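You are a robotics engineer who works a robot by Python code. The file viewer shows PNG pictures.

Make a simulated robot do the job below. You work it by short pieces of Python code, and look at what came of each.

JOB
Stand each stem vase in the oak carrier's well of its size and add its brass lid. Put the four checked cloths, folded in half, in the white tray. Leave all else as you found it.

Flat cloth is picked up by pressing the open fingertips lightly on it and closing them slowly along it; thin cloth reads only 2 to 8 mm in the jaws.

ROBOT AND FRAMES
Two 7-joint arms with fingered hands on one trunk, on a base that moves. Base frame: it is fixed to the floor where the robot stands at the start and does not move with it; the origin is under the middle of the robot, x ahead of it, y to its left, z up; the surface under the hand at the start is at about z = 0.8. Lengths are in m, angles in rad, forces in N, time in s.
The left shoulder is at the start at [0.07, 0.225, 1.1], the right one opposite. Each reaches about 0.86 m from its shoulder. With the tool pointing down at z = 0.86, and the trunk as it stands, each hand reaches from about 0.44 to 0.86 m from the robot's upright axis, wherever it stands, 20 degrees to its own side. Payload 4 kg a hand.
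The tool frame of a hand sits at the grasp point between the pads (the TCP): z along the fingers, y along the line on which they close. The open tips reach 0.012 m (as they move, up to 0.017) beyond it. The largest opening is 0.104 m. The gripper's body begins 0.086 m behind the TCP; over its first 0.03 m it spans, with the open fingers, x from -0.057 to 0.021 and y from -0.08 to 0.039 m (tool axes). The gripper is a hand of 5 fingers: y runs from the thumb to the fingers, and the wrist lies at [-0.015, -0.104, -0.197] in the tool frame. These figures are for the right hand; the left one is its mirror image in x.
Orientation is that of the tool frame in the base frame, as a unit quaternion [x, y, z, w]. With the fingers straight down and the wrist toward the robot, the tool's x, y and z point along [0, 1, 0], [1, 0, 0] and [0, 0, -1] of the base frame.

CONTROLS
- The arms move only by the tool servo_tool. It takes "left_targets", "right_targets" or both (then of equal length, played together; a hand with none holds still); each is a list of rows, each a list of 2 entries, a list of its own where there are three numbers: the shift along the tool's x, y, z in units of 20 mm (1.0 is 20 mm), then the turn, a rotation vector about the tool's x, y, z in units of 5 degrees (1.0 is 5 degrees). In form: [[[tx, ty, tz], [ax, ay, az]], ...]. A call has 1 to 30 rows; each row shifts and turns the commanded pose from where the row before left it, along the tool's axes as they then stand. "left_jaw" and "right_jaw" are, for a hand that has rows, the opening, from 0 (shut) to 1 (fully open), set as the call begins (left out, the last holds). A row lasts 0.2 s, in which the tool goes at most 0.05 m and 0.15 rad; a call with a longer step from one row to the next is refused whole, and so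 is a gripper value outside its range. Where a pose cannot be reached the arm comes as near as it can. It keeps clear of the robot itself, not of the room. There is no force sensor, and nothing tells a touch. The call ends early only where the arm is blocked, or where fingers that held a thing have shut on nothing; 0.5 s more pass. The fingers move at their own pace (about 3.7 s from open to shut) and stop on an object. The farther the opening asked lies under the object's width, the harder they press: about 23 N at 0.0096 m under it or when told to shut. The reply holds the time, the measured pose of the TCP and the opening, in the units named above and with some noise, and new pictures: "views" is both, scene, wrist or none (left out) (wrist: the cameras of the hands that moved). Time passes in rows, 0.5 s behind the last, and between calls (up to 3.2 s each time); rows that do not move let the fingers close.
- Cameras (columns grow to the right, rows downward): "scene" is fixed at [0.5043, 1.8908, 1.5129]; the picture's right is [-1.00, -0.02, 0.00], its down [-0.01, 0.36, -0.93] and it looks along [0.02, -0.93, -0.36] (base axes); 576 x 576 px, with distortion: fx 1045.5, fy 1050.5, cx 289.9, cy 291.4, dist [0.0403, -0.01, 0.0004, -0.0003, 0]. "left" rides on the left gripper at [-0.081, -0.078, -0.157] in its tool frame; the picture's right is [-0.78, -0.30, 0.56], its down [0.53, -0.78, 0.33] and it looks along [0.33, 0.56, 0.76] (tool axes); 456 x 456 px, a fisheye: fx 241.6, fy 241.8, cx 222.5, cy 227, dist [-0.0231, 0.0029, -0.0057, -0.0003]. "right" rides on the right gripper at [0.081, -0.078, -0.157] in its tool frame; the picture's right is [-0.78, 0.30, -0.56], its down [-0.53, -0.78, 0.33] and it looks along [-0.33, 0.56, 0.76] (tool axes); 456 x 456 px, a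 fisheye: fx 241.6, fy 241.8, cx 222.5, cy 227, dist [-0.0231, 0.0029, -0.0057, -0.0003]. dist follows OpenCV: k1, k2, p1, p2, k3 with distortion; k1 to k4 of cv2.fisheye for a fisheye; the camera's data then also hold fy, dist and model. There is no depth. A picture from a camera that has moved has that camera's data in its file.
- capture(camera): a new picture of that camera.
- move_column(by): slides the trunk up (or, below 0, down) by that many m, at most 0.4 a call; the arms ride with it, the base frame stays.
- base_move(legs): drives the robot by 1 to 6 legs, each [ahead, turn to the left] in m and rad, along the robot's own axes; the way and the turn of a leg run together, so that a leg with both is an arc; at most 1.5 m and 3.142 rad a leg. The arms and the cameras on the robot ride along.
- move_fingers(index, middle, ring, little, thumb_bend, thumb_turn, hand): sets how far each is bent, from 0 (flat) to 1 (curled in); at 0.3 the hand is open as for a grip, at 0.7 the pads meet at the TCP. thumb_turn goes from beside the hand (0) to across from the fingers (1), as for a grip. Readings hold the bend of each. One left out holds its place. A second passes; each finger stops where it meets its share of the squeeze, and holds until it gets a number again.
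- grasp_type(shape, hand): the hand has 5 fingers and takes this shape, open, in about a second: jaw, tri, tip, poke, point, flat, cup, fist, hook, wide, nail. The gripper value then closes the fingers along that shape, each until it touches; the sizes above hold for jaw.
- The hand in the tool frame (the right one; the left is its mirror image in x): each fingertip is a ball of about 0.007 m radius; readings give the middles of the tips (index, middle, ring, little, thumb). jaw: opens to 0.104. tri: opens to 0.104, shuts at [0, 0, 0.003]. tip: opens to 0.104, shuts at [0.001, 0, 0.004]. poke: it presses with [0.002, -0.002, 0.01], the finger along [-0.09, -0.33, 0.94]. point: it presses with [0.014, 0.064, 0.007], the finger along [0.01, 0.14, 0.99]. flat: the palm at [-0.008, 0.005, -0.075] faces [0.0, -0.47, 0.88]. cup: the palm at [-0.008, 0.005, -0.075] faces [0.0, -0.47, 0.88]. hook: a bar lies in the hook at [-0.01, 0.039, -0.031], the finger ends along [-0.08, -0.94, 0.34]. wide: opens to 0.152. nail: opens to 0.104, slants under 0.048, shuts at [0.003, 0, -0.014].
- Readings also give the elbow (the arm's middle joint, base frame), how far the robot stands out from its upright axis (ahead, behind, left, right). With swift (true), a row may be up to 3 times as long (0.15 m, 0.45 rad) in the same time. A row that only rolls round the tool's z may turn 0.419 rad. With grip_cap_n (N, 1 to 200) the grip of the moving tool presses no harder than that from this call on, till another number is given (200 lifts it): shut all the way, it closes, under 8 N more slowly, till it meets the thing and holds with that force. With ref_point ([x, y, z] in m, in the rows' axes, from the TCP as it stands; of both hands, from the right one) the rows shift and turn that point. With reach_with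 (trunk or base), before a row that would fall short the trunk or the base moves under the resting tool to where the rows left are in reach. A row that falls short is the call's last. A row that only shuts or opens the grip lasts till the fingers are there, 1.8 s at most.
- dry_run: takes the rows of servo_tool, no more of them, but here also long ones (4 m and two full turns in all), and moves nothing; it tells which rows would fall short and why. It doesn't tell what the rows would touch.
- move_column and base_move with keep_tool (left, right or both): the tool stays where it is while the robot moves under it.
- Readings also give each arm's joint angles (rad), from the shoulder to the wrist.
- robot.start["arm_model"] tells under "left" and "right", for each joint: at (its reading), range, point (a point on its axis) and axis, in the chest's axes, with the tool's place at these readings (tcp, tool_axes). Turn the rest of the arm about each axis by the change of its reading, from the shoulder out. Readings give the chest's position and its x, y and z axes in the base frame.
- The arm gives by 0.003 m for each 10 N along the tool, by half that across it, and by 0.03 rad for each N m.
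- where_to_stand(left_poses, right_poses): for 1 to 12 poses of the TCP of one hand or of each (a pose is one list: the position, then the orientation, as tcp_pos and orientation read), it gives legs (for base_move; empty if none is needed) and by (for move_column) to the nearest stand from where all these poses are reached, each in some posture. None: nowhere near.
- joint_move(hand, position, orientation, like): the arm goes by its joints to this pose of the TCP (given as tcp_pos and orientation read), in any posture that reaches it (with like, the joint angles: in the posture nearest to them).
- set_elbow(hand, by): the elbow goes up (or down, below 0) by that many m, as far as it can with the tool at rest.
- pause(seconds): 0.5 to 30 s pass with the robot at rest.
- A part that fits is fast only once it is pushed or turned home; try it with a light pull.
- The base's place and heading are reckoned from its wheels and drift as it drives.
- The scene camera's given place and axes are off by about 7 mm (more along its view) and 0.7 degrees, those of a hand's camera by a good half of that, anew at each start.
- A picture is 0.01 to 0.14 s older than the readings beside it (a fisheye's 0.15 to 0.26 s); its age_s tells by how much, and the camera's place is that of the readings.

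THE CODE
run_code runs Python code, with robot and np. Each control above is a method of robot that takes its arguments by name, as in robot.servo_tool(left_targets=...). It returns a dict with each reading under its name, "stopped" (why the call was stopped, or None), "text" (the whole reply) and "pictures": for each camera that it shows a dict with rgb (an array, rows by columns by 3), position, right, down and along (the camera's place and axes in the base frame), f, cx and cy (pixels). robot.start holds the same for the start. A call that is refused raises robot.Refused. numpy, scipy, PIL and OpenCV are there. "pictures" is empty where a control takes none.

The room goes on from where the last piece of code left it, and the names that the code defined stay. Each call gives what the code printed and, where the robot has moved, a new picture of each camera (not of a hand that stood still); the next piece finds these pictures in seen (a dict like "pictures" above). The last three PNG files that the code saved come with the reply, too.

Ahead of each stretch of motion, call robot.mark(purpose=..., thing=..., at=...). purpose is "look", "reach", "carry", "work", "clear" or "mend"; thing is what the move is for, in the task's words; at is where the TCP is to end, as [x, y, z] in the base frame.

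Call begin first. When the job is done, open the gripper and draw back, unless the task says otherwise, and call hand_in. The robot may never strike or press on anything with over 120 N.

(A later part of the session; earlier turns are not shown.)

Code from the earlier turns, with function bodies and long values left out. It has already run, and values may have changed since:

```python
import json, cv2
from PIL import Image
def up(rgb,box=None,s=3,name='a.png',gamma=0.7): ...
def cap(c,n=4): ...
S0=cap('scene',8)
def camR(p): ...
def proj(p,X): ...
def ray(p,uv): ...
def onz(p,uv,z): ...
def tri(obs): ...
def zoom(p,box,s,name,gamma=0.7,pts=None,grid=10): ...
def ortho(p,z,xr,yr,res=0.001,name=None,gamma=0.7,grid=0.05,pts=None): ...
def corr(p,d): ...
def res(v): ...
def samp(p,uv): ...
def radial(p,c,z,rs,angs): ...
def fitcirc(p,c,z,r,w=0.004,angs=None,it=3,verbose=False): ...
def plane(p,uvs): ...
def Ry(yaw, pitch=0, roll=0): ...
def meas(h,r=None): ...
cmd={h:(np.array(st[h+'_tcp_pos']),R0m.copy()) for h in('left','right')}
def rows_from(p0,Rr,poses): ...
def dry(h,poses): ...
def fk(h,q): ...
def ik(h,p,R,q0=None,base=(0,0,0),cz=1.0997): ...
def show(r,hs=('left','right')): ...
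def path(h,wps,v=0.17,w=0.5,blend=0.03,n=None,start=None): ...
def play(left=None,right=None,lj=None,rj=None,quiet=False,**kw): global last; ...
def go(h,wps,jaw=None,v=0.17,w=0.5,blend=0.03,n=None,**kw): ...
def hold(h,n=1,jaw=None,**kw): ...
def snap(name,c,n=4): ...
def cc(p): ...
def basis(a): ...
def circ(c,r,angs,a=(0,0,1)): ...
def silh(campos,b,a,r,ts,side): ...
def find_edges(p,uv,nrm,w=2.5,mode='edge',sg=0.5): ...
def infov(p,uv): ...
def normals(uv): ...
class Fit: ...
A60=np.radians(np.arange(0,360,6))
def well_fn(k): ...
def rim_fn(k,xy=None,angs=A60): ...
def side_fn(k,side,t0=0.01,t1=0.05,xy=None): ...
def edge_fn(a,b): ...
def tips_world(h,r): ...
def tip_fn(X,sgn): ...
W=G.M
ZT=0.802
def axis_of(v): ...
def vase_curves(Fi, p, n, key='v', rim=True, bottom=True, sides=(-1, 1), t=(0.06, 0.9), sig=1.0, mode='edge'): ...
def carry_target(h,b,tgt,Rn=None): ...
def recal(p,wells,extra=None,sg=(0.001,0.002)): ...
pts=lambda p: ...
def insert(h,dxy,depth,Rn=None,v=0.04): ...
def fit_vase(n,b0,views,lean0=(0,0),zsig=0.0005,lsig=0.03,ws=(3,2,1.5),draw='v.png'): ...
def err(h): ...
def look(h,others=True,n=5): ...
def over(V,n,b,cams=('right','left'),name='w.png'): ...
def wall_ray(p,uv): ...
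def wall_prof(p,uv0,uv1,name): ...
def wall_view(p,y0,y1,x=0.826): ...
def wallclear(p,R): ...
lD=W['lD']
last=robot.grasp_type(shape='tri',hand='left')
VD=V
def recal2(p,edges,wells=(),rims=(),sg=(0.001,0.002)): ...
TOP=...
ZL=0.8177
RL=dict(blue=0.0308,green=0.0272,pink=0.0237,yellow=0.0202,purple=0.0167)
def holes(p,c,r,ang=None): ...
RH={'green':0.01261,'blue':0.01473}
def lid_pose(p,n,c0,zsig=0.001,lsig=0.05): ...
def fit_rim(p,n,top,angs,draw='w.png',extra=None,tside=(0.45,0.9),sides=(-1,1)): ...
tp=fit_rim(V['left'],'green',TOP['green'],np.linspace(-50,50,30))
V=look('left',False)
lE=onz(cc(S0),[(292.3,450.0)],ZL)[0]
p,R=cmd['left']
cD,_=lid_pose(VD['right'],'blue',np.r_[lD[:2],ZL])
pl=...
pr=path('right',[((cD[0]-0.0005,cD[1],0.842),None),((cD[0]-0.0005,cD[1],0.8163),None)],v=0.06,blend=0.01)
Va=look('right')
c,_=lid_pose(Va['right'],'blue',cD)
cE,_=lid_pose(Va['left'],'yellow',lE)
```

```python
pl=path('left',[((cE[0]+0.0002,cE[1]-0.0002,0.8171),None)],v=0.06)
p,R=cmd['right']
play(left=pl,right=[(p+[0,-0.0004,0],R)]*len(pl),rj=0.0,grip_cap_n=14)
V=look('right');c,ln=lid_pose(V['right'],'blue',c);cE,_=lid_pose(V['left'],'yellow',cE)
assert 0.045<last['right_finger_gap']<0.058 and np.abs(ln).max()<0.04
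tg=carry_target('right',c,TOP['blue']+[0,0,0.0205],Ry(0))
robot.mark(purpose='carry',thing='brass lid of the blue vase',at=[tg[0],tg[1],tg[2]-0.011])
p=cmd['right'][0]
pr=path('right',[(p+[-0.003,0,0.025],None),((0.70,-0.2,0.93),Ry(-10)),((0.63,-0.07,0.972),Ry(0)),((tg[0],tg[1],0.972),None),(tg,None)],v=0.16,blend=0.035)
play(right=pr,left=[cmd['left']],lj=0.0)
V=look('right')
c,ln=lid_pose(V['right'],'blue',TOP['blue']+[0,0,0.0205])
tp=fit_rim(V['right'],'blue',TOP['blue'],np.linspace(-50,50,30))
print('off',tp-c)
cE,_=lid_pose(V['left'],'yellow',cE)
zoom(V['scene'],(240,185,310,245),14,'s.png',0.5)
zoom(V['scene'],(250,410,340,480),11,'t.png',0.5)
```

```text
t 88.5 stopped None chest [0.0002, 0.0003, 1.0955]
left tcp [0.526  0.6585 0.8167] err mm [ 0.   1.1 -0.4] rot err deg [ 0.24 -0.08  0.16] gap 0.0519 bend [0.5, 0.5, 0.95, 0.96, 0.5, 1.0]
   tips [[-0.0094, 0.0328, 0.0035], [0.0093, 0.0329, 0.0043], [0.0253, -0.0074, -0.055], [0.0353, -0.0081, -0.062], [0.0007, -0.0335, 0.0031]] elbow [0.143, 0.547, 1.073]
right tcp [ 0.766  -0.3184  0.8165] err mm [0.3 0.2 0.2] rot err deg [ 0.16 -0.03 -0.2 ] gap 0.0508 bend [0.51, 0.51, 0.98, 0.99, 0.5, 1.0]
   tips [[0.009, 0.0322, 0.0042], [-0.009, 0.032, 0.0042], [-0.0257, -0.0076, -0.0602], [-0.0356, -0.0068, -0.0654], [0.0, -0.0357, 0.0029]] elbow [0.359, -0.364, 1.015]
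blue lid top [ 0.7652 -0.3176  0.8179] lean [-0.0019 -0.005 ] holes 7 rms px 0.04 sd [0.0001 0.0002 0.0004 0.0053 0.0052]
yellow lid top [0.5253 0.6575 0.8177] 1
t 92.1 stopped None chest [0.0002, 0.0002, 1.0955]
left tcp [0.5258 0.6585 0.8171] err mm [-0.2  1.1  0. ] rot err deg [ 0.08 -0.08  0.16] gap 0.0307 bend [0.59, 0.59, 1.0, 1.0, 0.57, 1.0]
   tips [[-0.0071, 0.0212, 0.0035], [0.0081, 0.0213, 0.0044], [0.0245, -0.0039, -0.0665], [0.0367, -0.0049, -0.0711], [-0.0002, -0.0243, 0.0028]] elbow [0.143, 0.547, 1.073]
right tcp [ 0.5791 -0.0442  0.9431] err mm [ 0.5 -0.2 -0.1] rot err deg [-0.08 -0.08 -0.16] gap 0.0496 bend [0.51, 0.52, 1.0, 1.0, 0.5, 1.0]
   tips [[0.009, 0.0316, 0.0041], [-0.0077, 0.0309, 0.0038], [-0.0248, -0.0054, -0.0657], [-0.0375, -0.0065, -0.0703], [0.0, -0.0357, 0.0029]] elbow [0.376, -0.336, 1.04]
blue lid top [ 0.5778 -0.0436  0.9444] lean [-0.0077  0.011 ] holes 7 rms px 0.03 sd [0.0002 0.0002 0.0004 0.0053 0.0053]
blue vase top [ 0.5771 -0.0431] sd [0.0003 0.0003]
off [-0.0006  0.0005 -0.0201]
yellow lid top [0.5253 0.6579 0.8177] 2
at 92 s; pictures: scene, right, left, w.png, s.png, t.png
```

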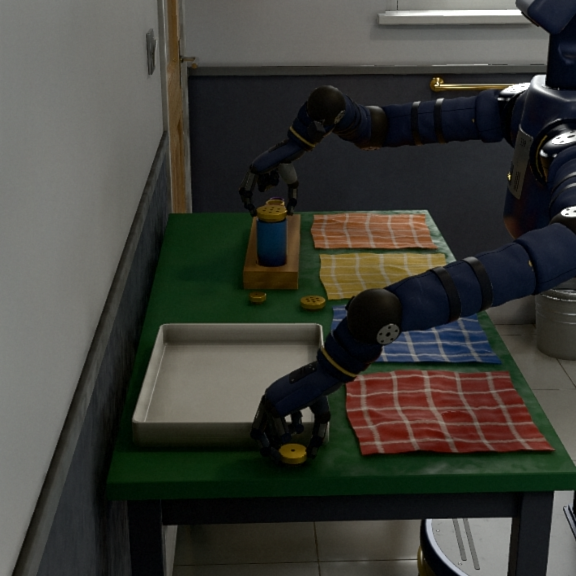

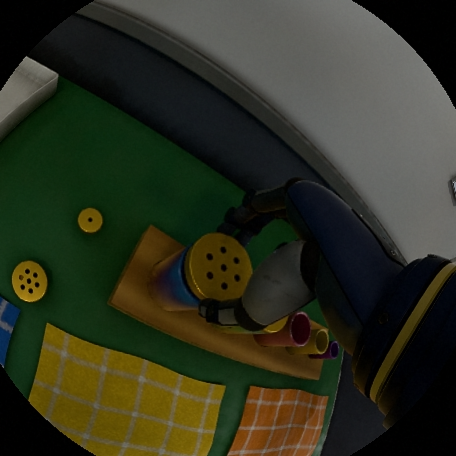

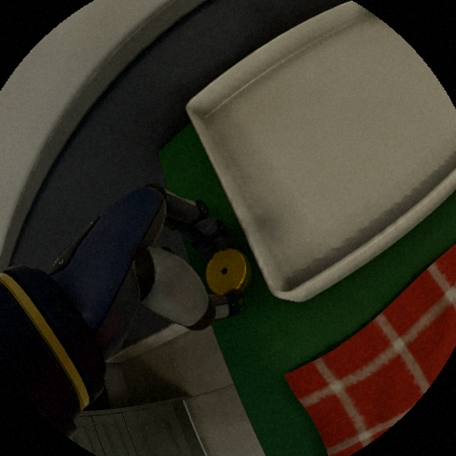

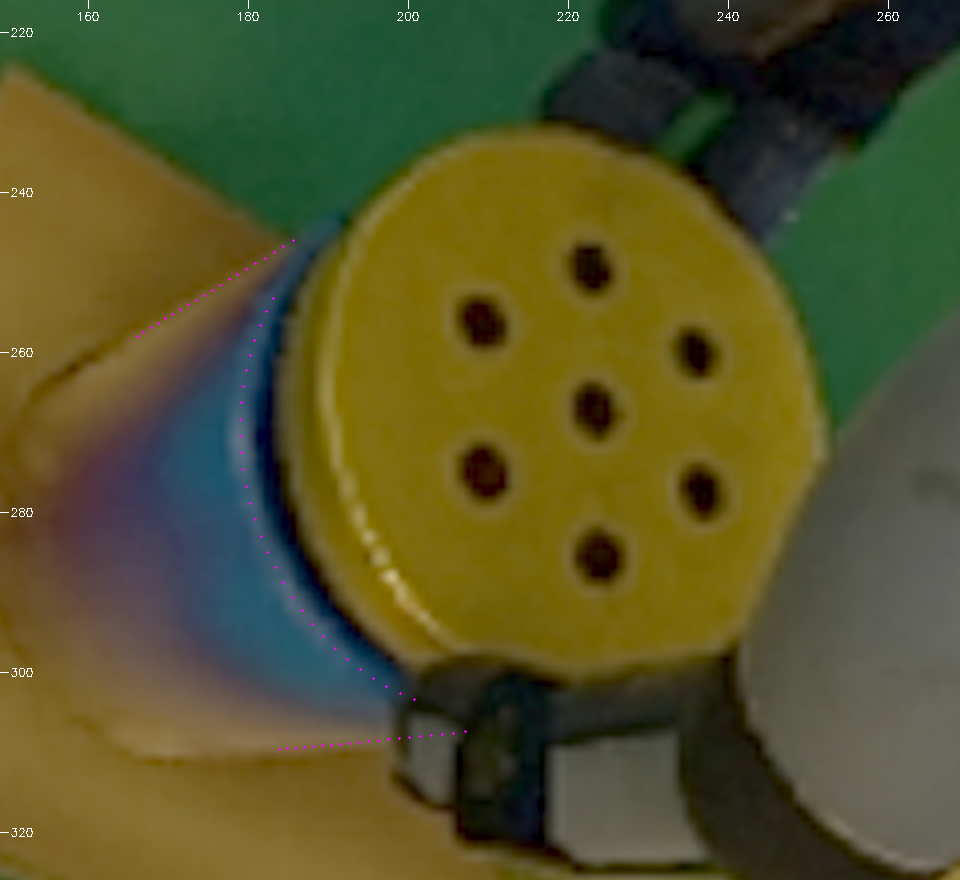

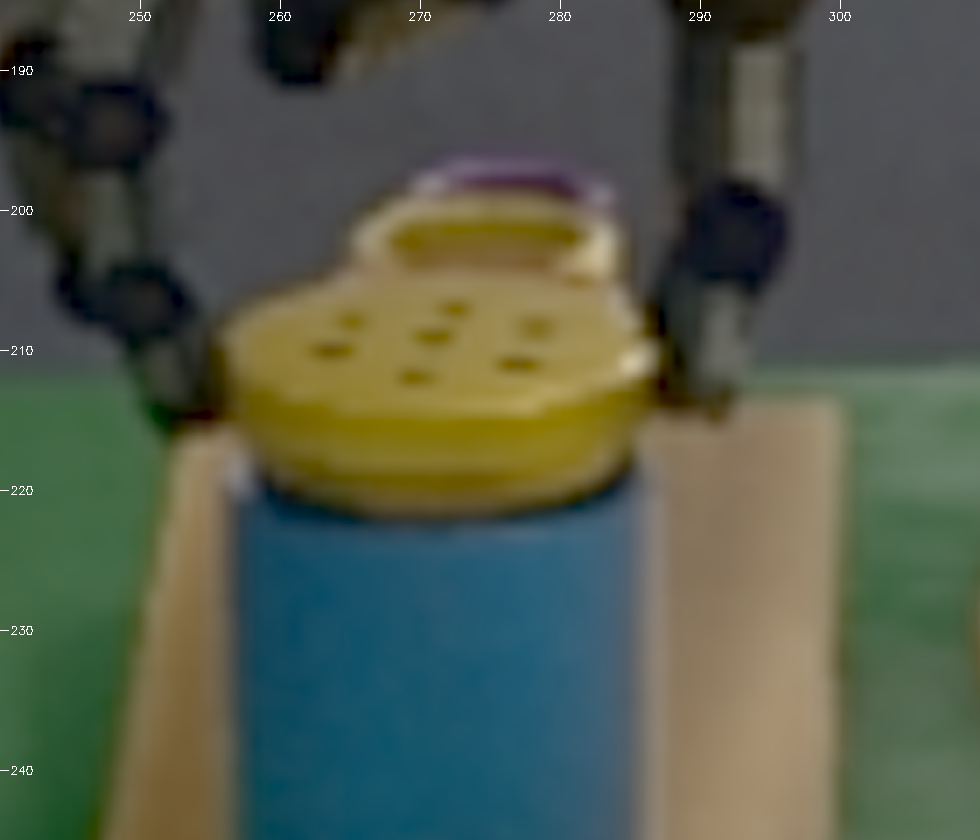

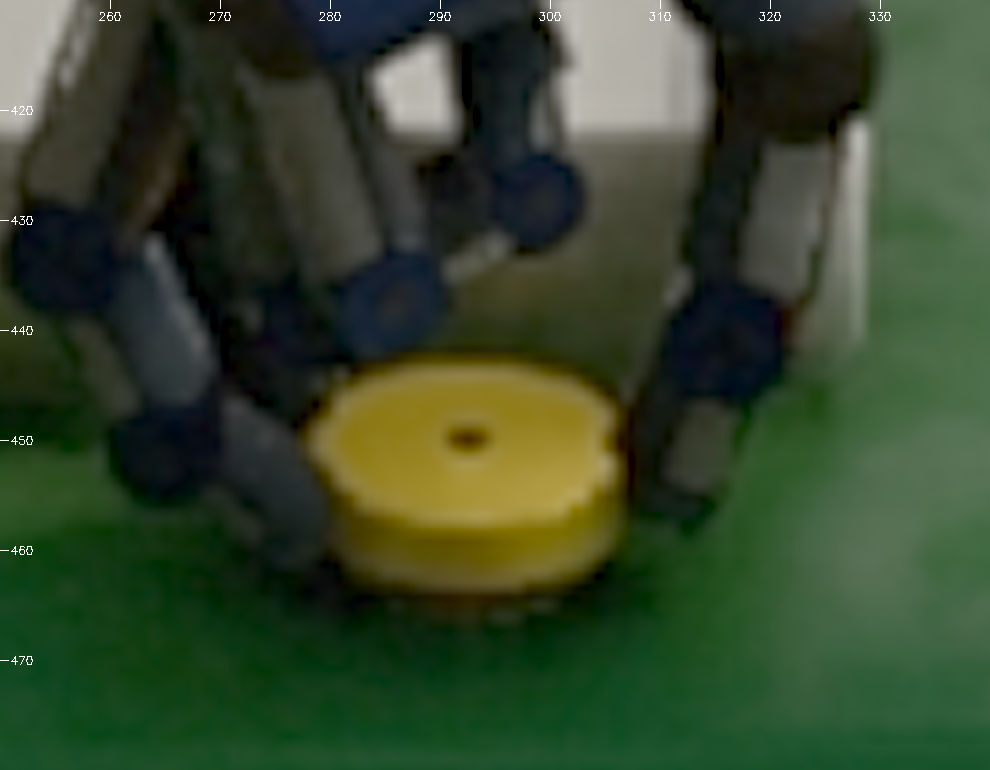

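```python
insert('right',[-0.0005,0.0005],0.0112,v=0.025)
V=look('right',False)
c,ln=lid_pose(V['right'],'blue',c-[0,0,0.0105])
print('lid top over rim',c-tp)
assert (c-tp)[2]<0.0118 and np.abs(ln).max()<0.04
robot.mark(purpose='clear',thing='brass lid of the blue vase',at=[0.578,-0.044,0.965])
p,R=cmd['right']
play(right=[(p,R)],rj=0.64)
lB=W['lB']
robot.mark(purpose='reach',thing='brass lid of the pink vase',at=[lB[0],lB[1],0.8168])
go('right',[(p+[0,0,0.04],None),((0.515,0.07,0.955),Ry(8)),((lB[0],lB[1],0.90),Ry(10)),((lB[0],lB[1],0.845),None)],jaw=0.57,blend=0.03)
V=look('right',False)
h=holes(V['right'],np.r_[lB[:2],ZL],RL['pink']);X=onz(cc(V['right']),h,ZL);m=X.mean(0);print(len(h),m,np.round(np.linalg.norm(X-m,axis=1)*1000,2))
zoom(V['right'],(150,210,270,330),8,'r.png',0.5)
zoom(V['scene'],(240,185,340,325),8,'s.png',0.5)
```

```text
t 93.4 stopped None chest [0.0002, 0.0002, 1.0955]
right tcp [ 0.5791 -0.0436  0.9326] err mm [ 1.  -0.1  0.6] rot err deg [-0.08 -0.08 -0.16] gap 0.0496 bend [0.51, 0.51, 1.0, 1.0, 0.5, 1.0]
   tips [[0.009, 0.0316, 0.0041], [-0.0077, 0.0309, 0.0038], [-0.0248, -0.0054, -0.0657], [-0.0375, -0.0065, -0.0703], [0.0016, -0.0349, 0.0031]] elbow [0.375, -0.337, 1.034]
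blue lid top [ 0.5776 -0.0428  0.9339] lean [-0.0076 -0.0205] holes 7 rms px 0.05 sd [0.0002 0.0002 0.0004 0.0052 0.0051]
lid top over rim [0.0004 0.0003 0.0096]
t 94.9 stopped None chest [0.0001, 0.0002, 1.0955]
right tcp [ 0.5789 -0.0436  0.9325] err mm [ 0.8 -0.1  0.5] rot err deg [-0.08 -0.08 -0.16] gap 0.068 bend [0.45, 0.44, 0.96, 0.97, 0.43, 0.99]
   tips [[0.0087, 0.0407, 0.0046], [-0.0086, 0.0404, 0.0035], [-0.0259, -0.0057, -0.0572], [-0.0368, -0.0073, -0.0631], [-0.0002, -0.0417, 0.0033]] elbow [0.375, -0.337, 1.034]
t 97.5 stopped None chest [0.0001, 0.0003, 1.0944]
right tcp [0.4989 0.1046 0.845 ] err mm [0.8 0.  0. ] rot err deg [ 0.   0.  -0.1] gap 0.0605 bend [0.47, 0.47, 0.95, 0.96, 0.46, 1.0]
   tips [[0.0078, 0.0372, 0.0043], [-0.0088, 0.0363, 0.0037], [-0.0254, -0.0071, -0.0545], [-0.0359, -0.0081, -0.0625], [0.0001, -0.0366, 0.0034]] elbow [0.388, -0.236, 1.005]
8 [0.4972 0.1064 0.8177] [ 9.93 11.19 10.4   7.85  1.12 11.89 10.09 11.33]
at 98 s; pictures: scene, right, r.png, s.png
```

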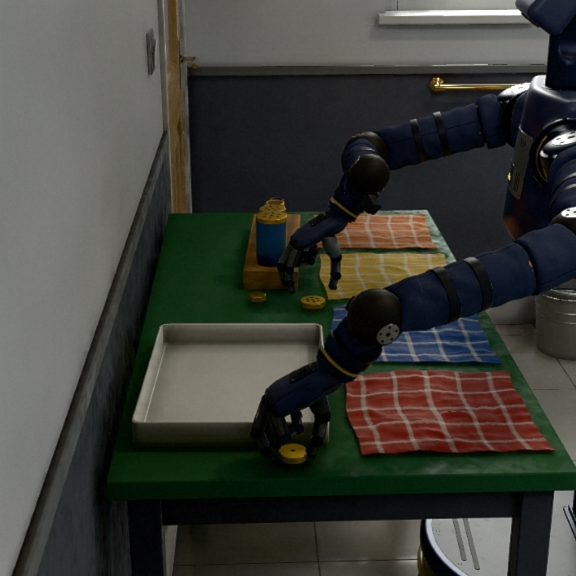

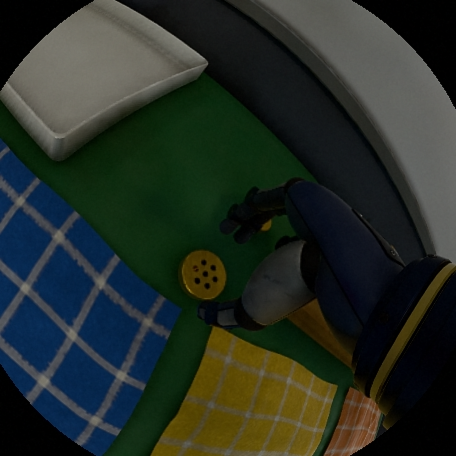

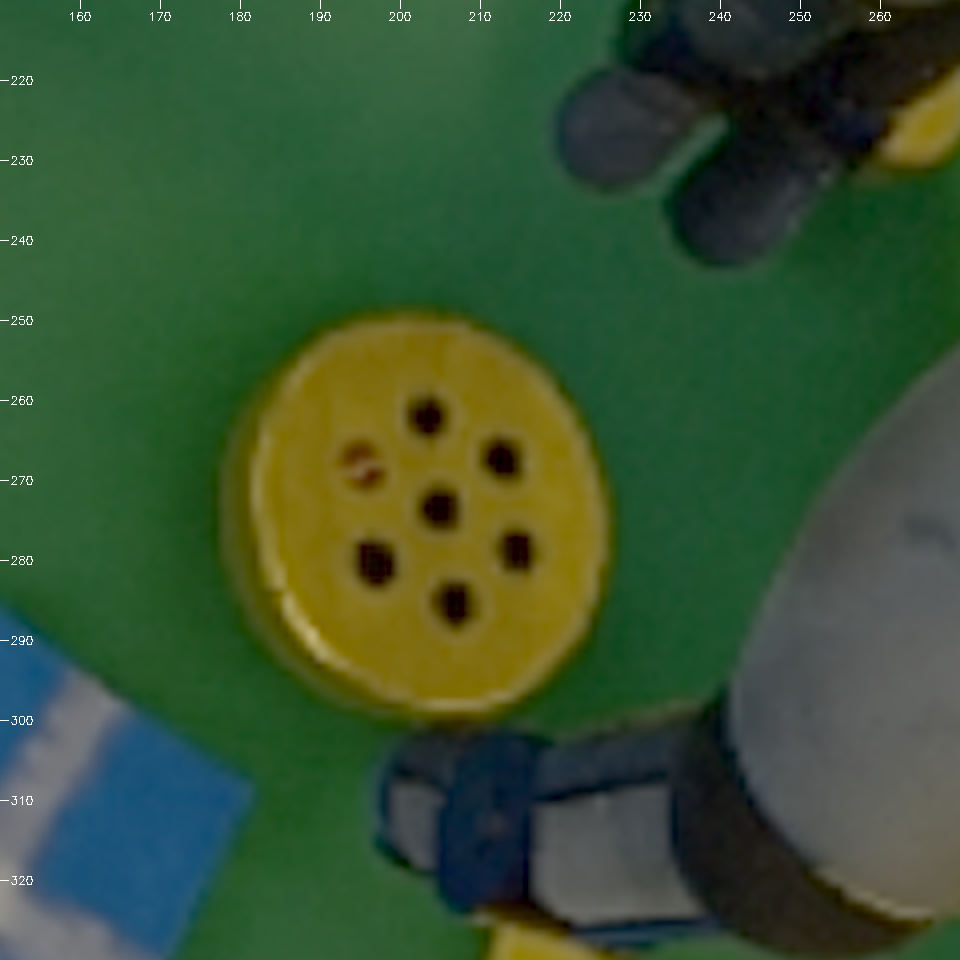

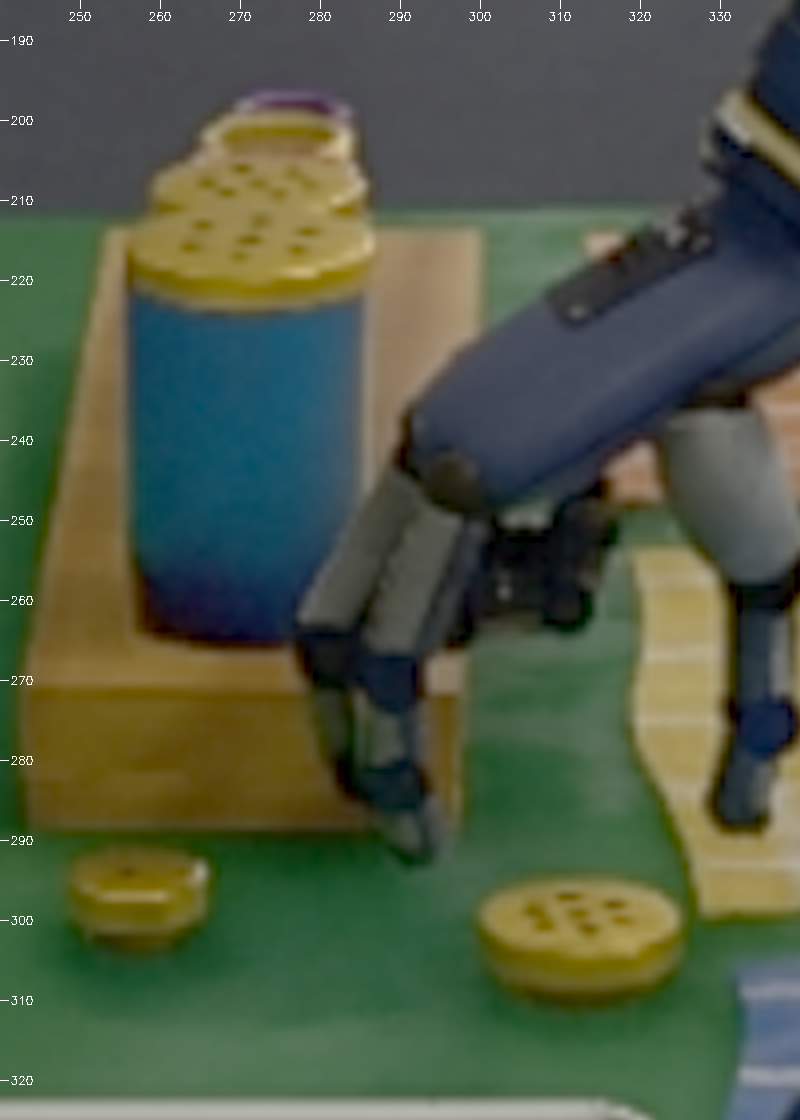

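```python
import inspect
def holes(p,c,r,ang=None):
    q=cc(p);poly=proj(q,circ(c,r*0.8,A60))
    s=6;x0,y0=(poly.min(0)-3).astype(int);x1,y1=(poly.max(0)+4).astype(int)
    im=zoom(p,(x0,y0,x1,y1),s,None,1.0,grid=0).astype(float)[:,:,0]
    m=np.zeros(im.shape,np.uint8);cv2.fillPoly(m,[np.round((poly-[x0,y0])*s).astype(np.int32)],1)
    med=np.median(im[m>0]);dk=np.clip(0.75*med-im,0,None)*m
    n,lab=cv2.connectedComponents((dk>0).astype(np.uint8));out=[]
    for k in range(1,n):
        w=dk*(lab==k)
        if s*s*4<(lab==k).sum()<s*s*60 and w.max()>0.4*med:
            yy,xx=np.indices(w.shape);out.append([x0+(w*xx).sum()/w.sum()/s,y0+(w*yy).sum()/w.sum()/s])
    return np.array(out)
h=holes(V['right'],np.r_[lB[:2],ZL],RL['pink']);X=onz(cc(V['right']),h,ZL);k=np.argmin(np.linalg.norm(X-lB,axis=1));d=np.linalg.norm(X-X[k],axis=1);print(X[k],d)
RH['pink']=np.median(d[d>0.005])
c,_=lid_pose(V['right'],'pink',X[k])
go('right',[((c[0]-0.0005,c[1],0.8171),None)],v=0.06)
hold('right',1,0.0,grip_cap_n=14)
V=look('right',False);c,ln=lid_pose(V['right'],'pink',c)
assert 0.032<last['right_finger_gap']<0.045 and np.abs(ln).max()<0.05
tg=carry_target('right',c,TOP['pink']+[0,0,0.0205],Ry(0))
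robot.mark(purpose='carry',thing='brass lid of the pink vase',at=[tg[0],tg[1],tg[2]-0.011])
p=cmd['right'][0]
go('right',[(p+[0,0,0.05],None),((0.48,0.0,0.94),Ry(4)),((0.49,-0.17,0.955),Ry(0)),((tg[0],tg[1],0.955),None),(tg,None)],v=0.17,blend=0.035)
V=look('right',False)
c,ln=lid_pose(V['right'],'pink',TOP['pink']+[0,0,0.0205])
tp=fit_rim(V['right'],'pink',TOP['pink'],np.linspace(-50,50,30))
print('off',tp-c)
```

```text
[0.4974 0.1053 0.8177] [0.0105 0.0106 0.     0.0108 0.0106 0.0107]
pink lid top [0.4974 0.1051 0.8177] lean [ 0.0001 -0.0032] holes 6 rms px 0.06 sd [0.0003 0.0002 0.0006 0.0099 0.0105]
t 98.8 stopped None chest [0.0001, 0.0003, 1.0942]
right tcp [0.4971 0.1057 0.8172] err mm [0.2 0.6 0.1] rot err deg [-0.16 -0.01 -0.1 ] gap 0.0605 bend [0.47, 0.47, 0.95, 0.96, 0.46, 1.0]
   tips [[0.0078, 0.0372, 0.0043], [-0.0088, 0.0363, 0.0037], [-0.0254, -0.0071, -0.0545], [-0.0359, -0.0081, -0.0625], [0.0001, -0.0366, 0.0034]] elbow [0.385, -0.237, 0.993]
t 100.5 stopped None chest [0.0001, 0.0003, 1.0942]
right tcp [0.497  0.1057 0.8174] err mm [0.1 0.6 0.3] rot err deg [ 0.   0.  -0.1] gap 0.037 bend [0.57, 0.56, 0.98, 0.99, 0.55, 1.0]
   tips [[0.0094, 0.0236, 0.0044], [-0.0091, 0.0248, 0.0044], [-0.0255, -0.0062, -0.0602], [-0.0353, -0.0086, -0.0656], [0.0007, -0.0272, 0.0027]] elbow [0.385, -0.237, 0.9939]
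pink lid top [0.4963 0.1041 0.8191] lean [ 0.0061 -0.0118] holes 7 rms px 0.07 sd [0.0003 0.0002 0.0005 0.0069 0.007 ]
t 104.2 stopped None chest [0.0001, 0.0001, 1.0954]
right tcp [ 0.5792 -0.1978  0.9236] err mm [-0.  -0.2  0.3] rot err deg [-0.32  0.    0.  ] gap 0.0365 bend [0.57, 0.56, 1.0, 1.0, 0.55, 1.0]
   tips [[0.0081, 0.0241, 0.0048], [-0.0091, 0.0248, 0.0044], [-0.0254, -0.0054, -0.0649], [-0.0377, -0.0056, -0.0701], [0.0007, -0.0272, 0.0027]] elbow [0.3, -0.456, 1.04]
pink lid top [ 0.577  -0.1981  0.9269] lean [ 0.023 -0.01 ] holes 7 rms px 0.10 sd [0.0002 0.0003 0.0005 0.0068 0.0068]
pink vase top [ 0.578 -0.199] sd [0.0003 0.0002]
off [ 0.0011 -0.0008 -0.0221]
at 104 s; pictures: scene, right, w.png
```

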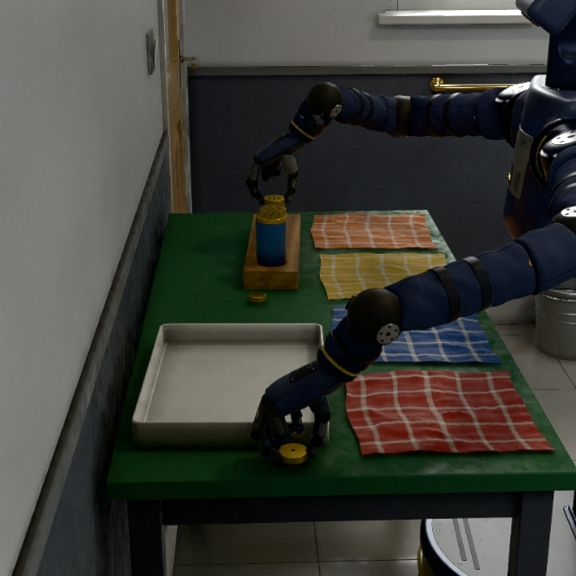

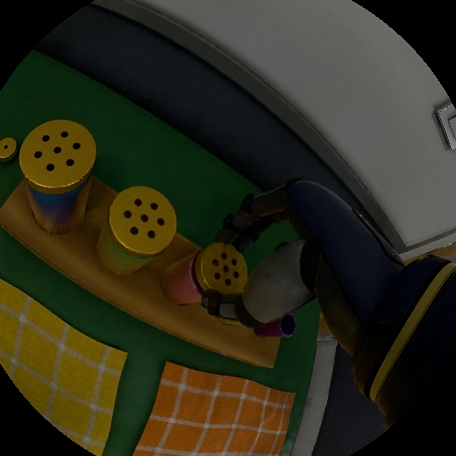

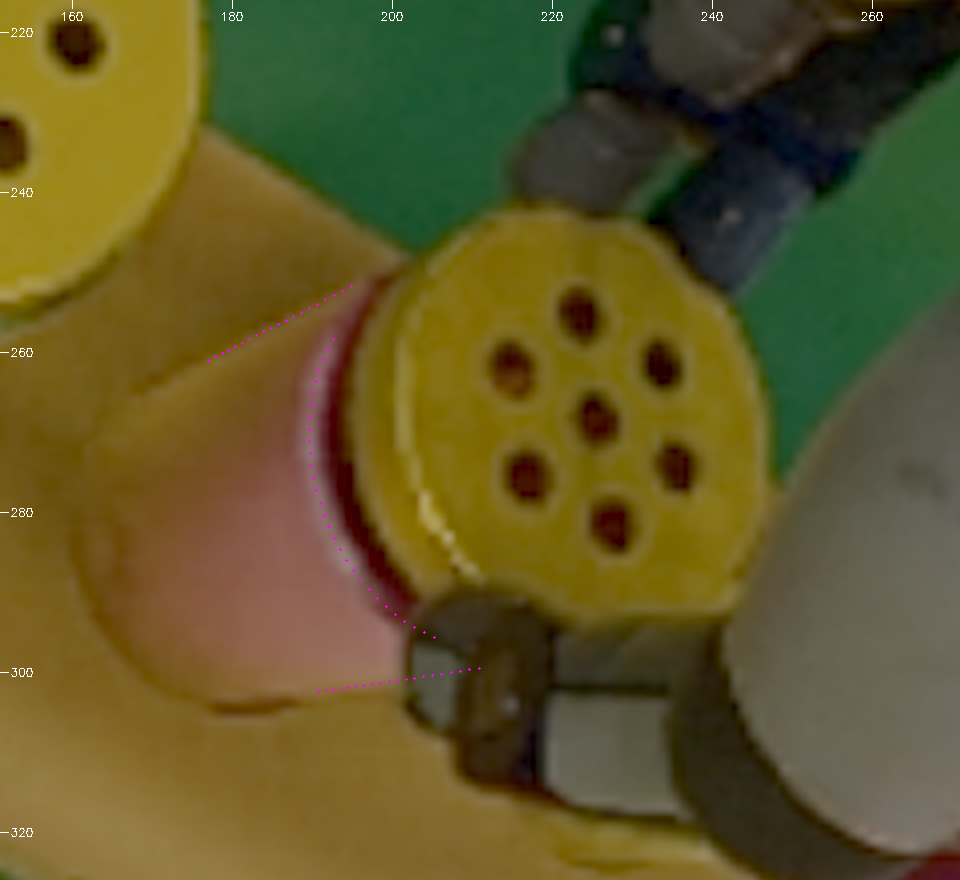

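```python
insert('right',[0.0001,-0.0001],0.011,v=0.025)
V=look('right',False)
c,ln=lid_pose(V['right'],'pink',TOP['pink']+[0,0,0.010],zsig=0.002)
print('lid top over rim',c-tp,err('right'))
zoom(V['right'],(150,215,270,325),8,'r.png',0.5)
assert err('right')[2]<0.002 and np.abs(ln).max()<0.05 and (c-tp)[2]<0.0135
robot.mark(purpose='clear',thing='brass lid of the pink vase',at=[0.579,-0.198,0.96])
p,R=cmd['right']
play(right=[(p,R)],rj=0.51)
lA=W['lA']
robot.mark(purpose='reach',thing='brass lid of the purple vase',at=[lA[0],lA[1],0.8168])
go('right',[(p+[0,0,0.055],None),((0.59,-0.05,0.975),Ry(5)),((lA[0],lA[1]+0.003,0.96),Ry(5)),((lA[0],lA[1],0.85),None)],jaw=0.43,blend=0.03)
V=look('right',False)
c,_=lid_pose(V['right'],'purple',np.r_[lA[:2],ZL])
zoom(V['scene'],(220,170,340,325),7,'s.png',0.5)
```

```text
t 105.5 stopped None chest [0.0002, 0.0001, 1.0954]
right tcp [ 0.5799 -0.1973  0.9132] err mm [0.6 0.4 0.9] rot err deg [ 0.24 -0.08 -0.16] gap 0.0365 bend [0.57, 0.56, 1.0, 1.0, 0.55, 1.0]
   tips [[0.0081, 0.0241, 0.0048], [-0.0091, 0.0248, 0.0044], [-0.0254, -0.0054, -0.0649], [-0.0377, -0.0056, -0.0701], [0.0007, -0.0272, 0.0027]] elbow [0.298, -0.457, 1.035]
pink lid top [ 0.5784 -0.1986  0.9152] lean [ 0.0069 -0.0167] holes 7 rms px 0.05 sd [0.0003 0.0003 0.0005 0.0071 0.0071]
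lid top over rim [0.0003 0.0003 0.0104] [0.0006 0.0004 0.0009]
t 107.0 stopped None chest [0.0002, 0.0002, 1.0954]
right tcp [ 0.5798 -0.1972  0.9121] err mm [ 0.5  0.5 -0.2] rot err deg [ 0.24 -0.08 -0.16] gap 0.0529 bend [0.5, 0.5, 0.96, 0.97, 0.5, 1.0]
   tips [[0.0083, 0.0328, 0.0045], [-0.0092, 0.0336, 0.0042], [-0.026, -0.0072, -0.0577], [-0.0368, -0.0075, -0.063], [-0.0003, -0.0347, 0.0031]] elbow [0.298, -0.457, 1.034]
t 110.6 stopped None chest [0.0002, 0.0003, 1.0948]
right tcp [0.6021 0.0795 0.8502] err mm [0.7 0.6 0.2] rot err deg [-0.01  0.16  0.11] gap 0.0449 bend [0.53, 0.53, 0.95, 0.96, 0.53, 1.0]
   tips [[0.0092, 0.0287, 0.0035], [-0.0094, 0.0301, 0.0041], [-0.0246, -0.0068, -0.0551], [-0.0361, -0.0082, -0.0619], [0.0006, -0.0305, 0.0029]] elbow [0.391, -0.234, 1.017]
purple lid top [0.6002 0.0799 0.8177] 1
at 111 s; pictures: scene, right, r.png, s.png
```

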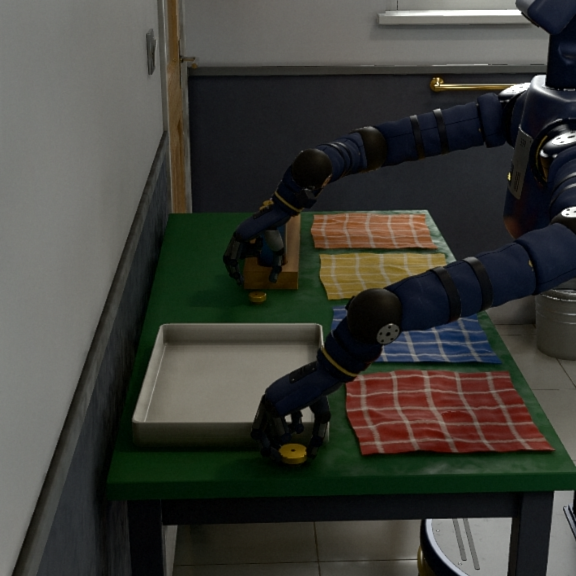

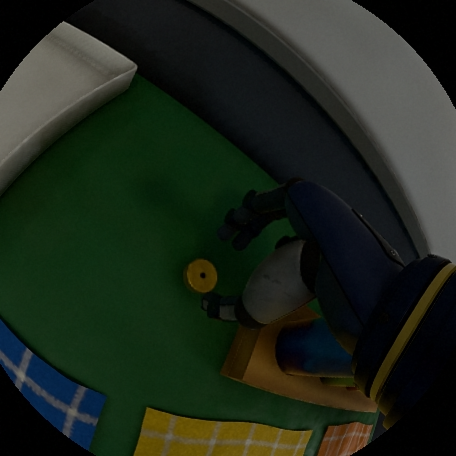

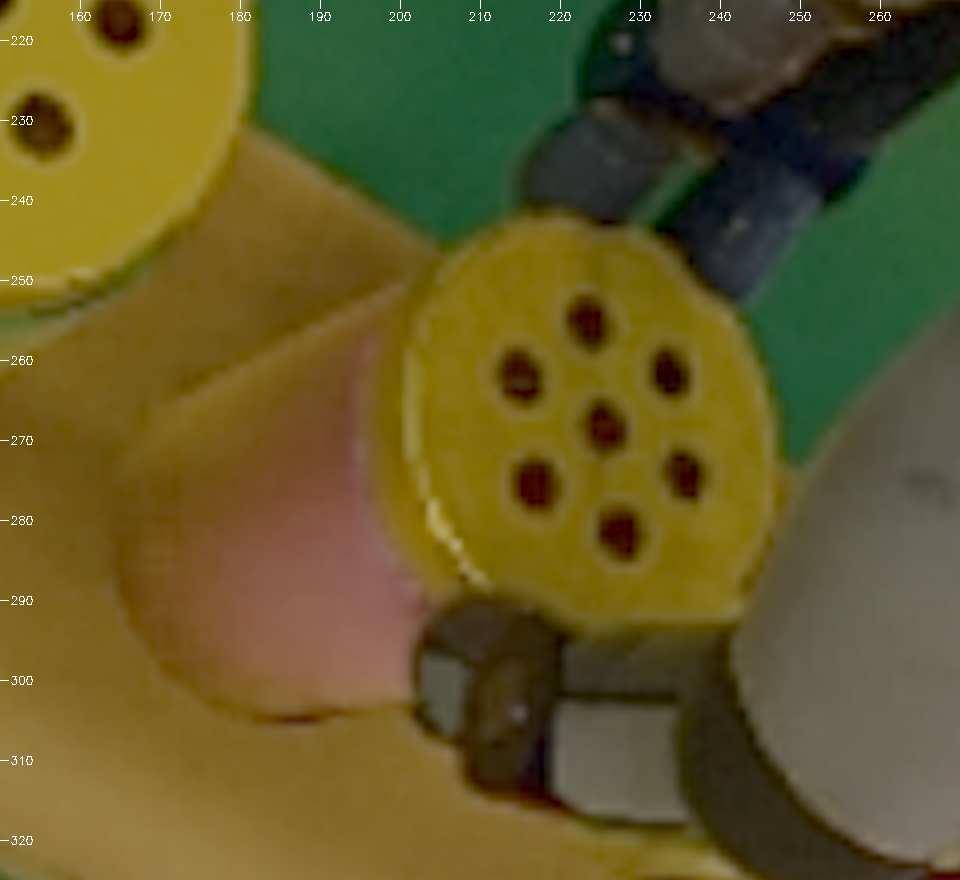

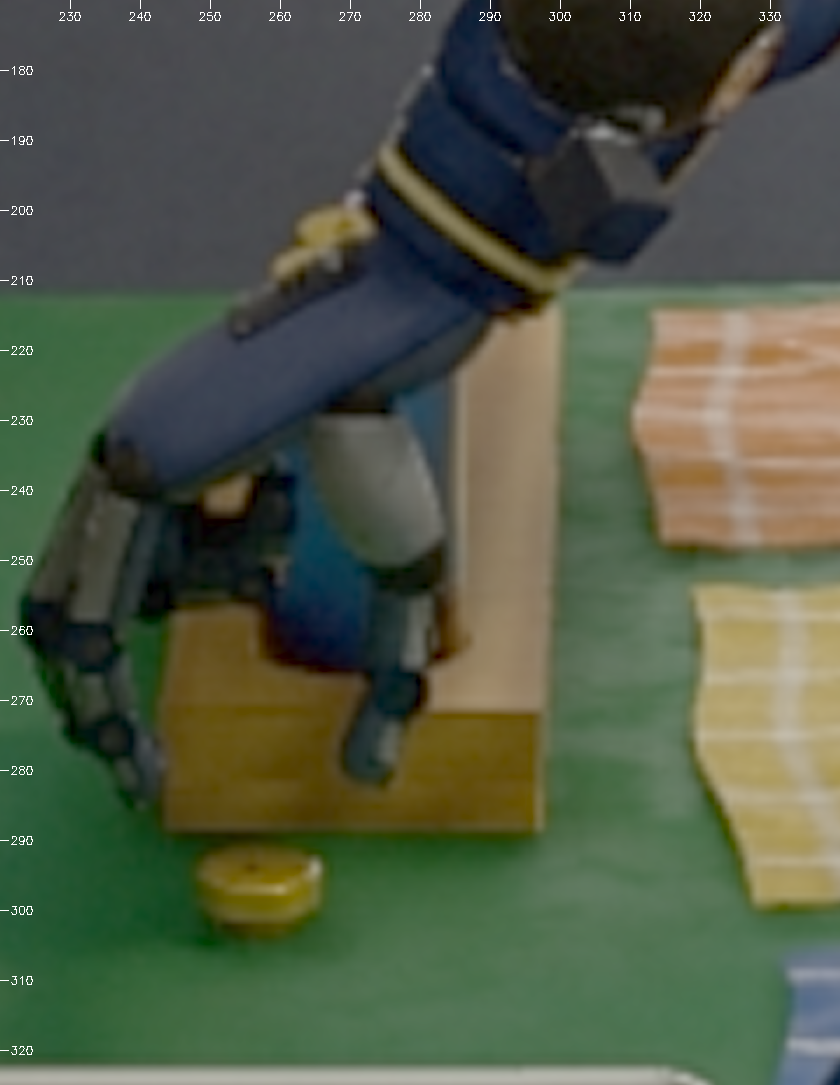

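```python
go('right',[((0.6001,0.0791,0.8168),None)],v=0.06)
Va=look('right',False);c,_=lid_pose(Va['right'],'purple',c)
hold('right',1,0.0,grip_cap_n=12)
V=look('right',False);Vg=V;c,ln=lid_pose(V['right'],'purple',c+[0,0,0.0002])
Image.fromarray(np.hstack([zoom(q['right'],(185,225,265,315),8,None,0.45) for q in(Va,V)])).save('a.png')
assert 0.02<last['right_finger_gap']<0.031
dz=c[2]-meas('right')[0][2]
tg=carry_target('right',c,TOP['purple']+[0,0,0.0205],Ry(-5))
robot.mark(purpose='carry',thing='brass lid of the purple vase',at=[tg[0],tg[1],tg[2]-0.011])
p=cmd['right'][0]
go('right',[(p+[0,0,0.15],None),((0.585,-0.1,0.968),Ry(0)),((tg[0],tg[1],0.945),Ry(-5)),(tg,None)],v=0.18,blend=0.04)
V=look('right',False)
c,ln=lid_pose(V['right'],'purple',np.r_[TOP['purple'][:2],meas('right')[0][2]+dz])
tp=fit_rim(V['right'],'purple',TOP['purple'],np.linspace(-50,40,24))
print('off',tp-c)
```

```text
t 112.0 stopped None chest [0.0001, 0.0003, 1.0946]
right tcp [0.6011 0.0793 0.8175] err mm [1.  0.2 0.7] rot err deg [-0.01  0.16 -0.06] gap 0.0449 bend [0.53, 0.53, 0.95, 0.96, 0.53, 1.0]
   tips [[0.0092, 0.0287, 0.0035], [-0.0094, 0.0301, 0.0041], [-0.0246, -0.0068, -0.0551], [-0.0361, -0.0082, -0.0619], [0.0006, -0.0305, 0.0029]] elbow [0.387, -0.235, 1.003]
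purple lid top [0.6013 0.0784 0.8177] 1
t 113.7 stopped None chest [0.0002, 0.0003, 1.0946]
right tcp [0.6009 0.0794 0.8176] err mm [0.8 0.3 0.8] rot err deg [-0.01  0.16  0.11] gap 0.0253 bend [0.62, 0.61, 0.98, 0.99, 0.6, 1.0]
   tips [[0.0092, 0.0179, 0.0032], [-0.0092, 0.0197, 0.0028], [-0.0239, -0.0063, -0.0605], [-0.0361, -0.0073, -0.0659], [-0.0002, -0.0207, 0.0032]] elbow [0.387, -0.235, 1.003]
purple lid top [0.6013 0.0778 0.8179] 1
t 117.9 stopped None chest [0.0001, -0.0, 1.0936]
right tcp [ 0.5762 -0.324   0.9045] err mm [0.2 0.3 0.1] rot err deg [ 0.16 -0.01  0.06] gap 0.0244 bend [0.61, 0.61, 1.0, 1.0, 0.6, 1.0]
   tips [[0.0092, 0.0179, 0.0032], [-0.009, 0.0203, 0.0045], [-0.0246, -0.0038, -0.0655], [-0.0372, -0.0052, -0.0699], [0.0004, -0.0205, 0.0028]] elbow [0.226, -0.513, 1.046]
purple lid top [ 0.577  -0.3256  0.9048] 1
purple vase top [ 0.5758 -0.3248] sd [0.0004 0.0003]
off [-0.0012  0.0008 -0.0198]
at 118 s; pictures: scene, right, a.png, w.png
```

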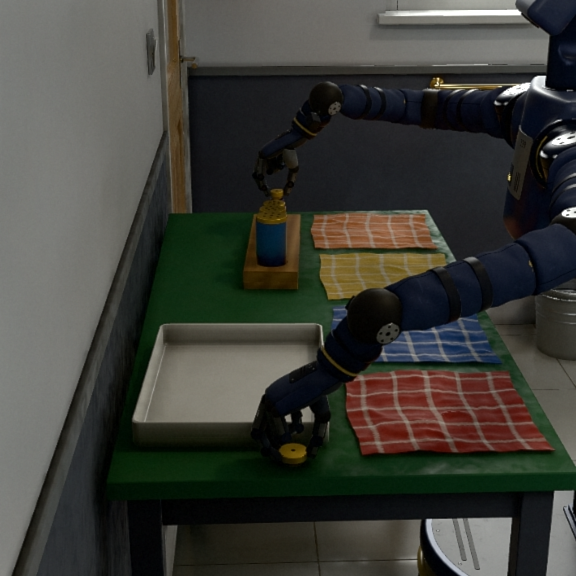

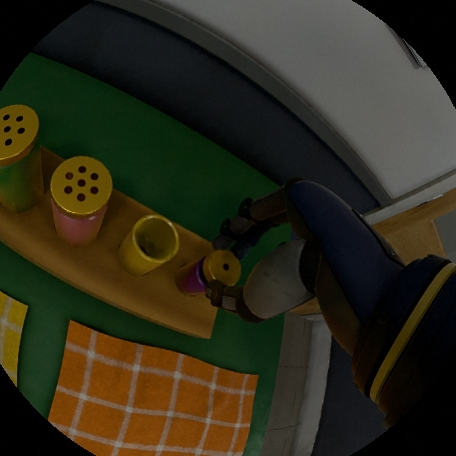

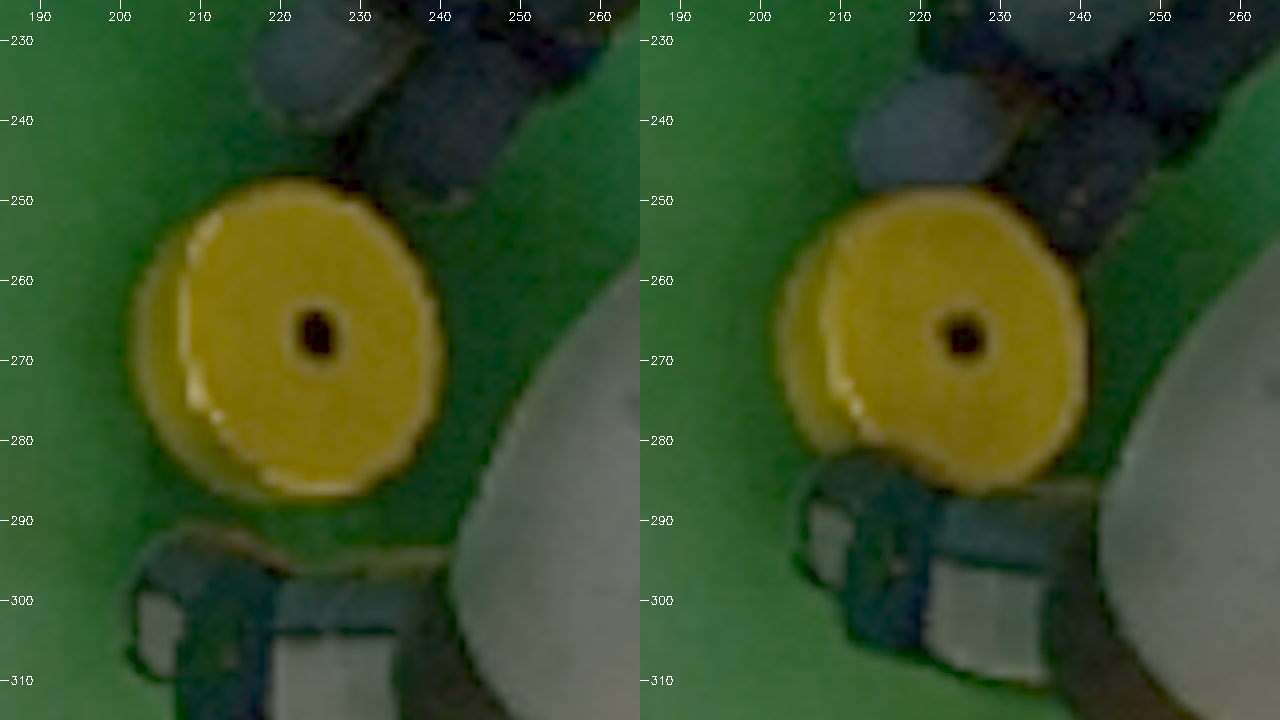

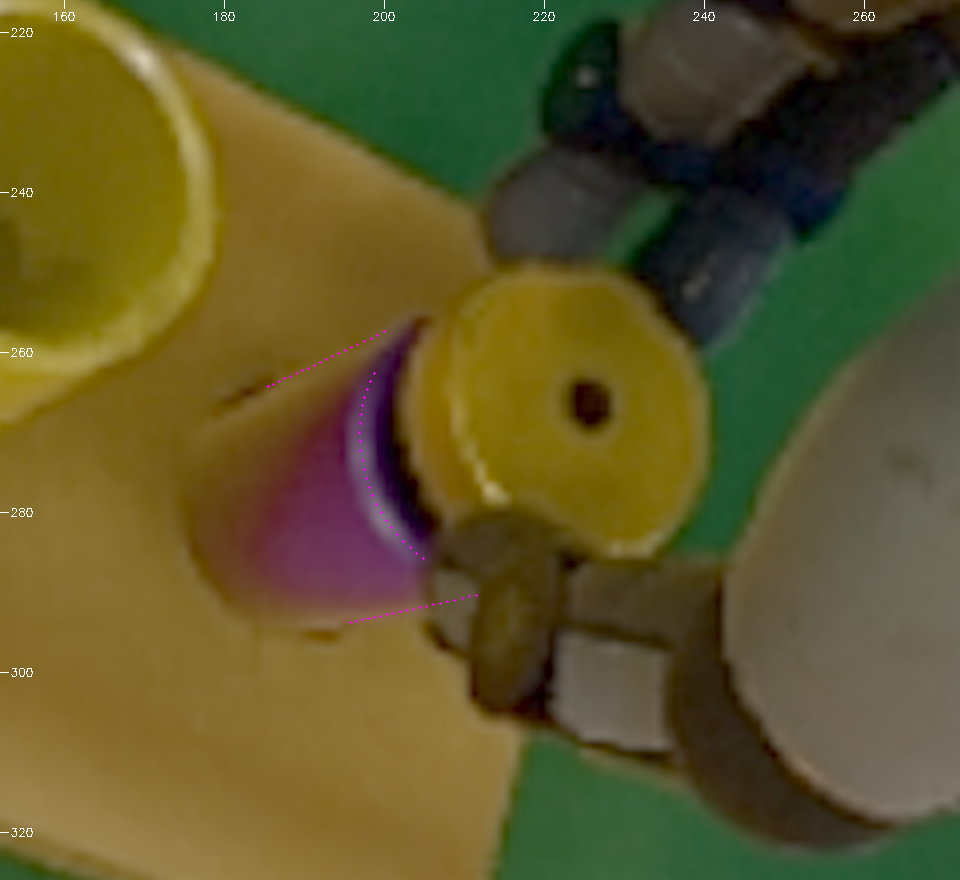

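```python
insert('right',[-0.0009,0.0007],0.0108,v=0.025)
V=look('right',False)
c,ln=lid_pose(V['right'],'purple',np.r_[TOP['purple'][:2],meas('right')[0][2]+dz])
print('lid top over rim',c-tp,err('right'))
zoom(V['right'],(160,225,260,315),9,'r.png',0.5)
tpY=fit_rim(V['right'],'yellow',TOP['yellow'],np.arange(0,360,6))
```

```text
t 119.3 stopped None chest [0.0002, 0.0002, 1.0936]
right tcp [ 0.5757 -0.3233  0.8944] err mm [0.6 0.3 0.8] rot err deg [ 0.16 -0.01  0.06] gap 0.0244 bend [0.61, 0.61, 1.0, 1.0, 0.6, 1.0]
   tips [[0.0092, 0.0179, 0.0032], [-0.0095, 0.0189, 0.004], [-0.0246, -0.0038, -0.0655], [-0.0372, -0.0052, -0.0699], [0.0004, -0.0205, 0.0028]] elbow [0.224, -0.513, 1.043]
purple lid top [ 0.5764 -0.3249  0.8947] 2
lid top over rim [ 0.0006 -0.0002  0.0097] [0.0006 0.0003 0.0008]
yellow vase top [ 0.578  -0.2677] sd [0.0002 0.0002]
at 119 s; pictures: scene, right, r.png, w.png
```

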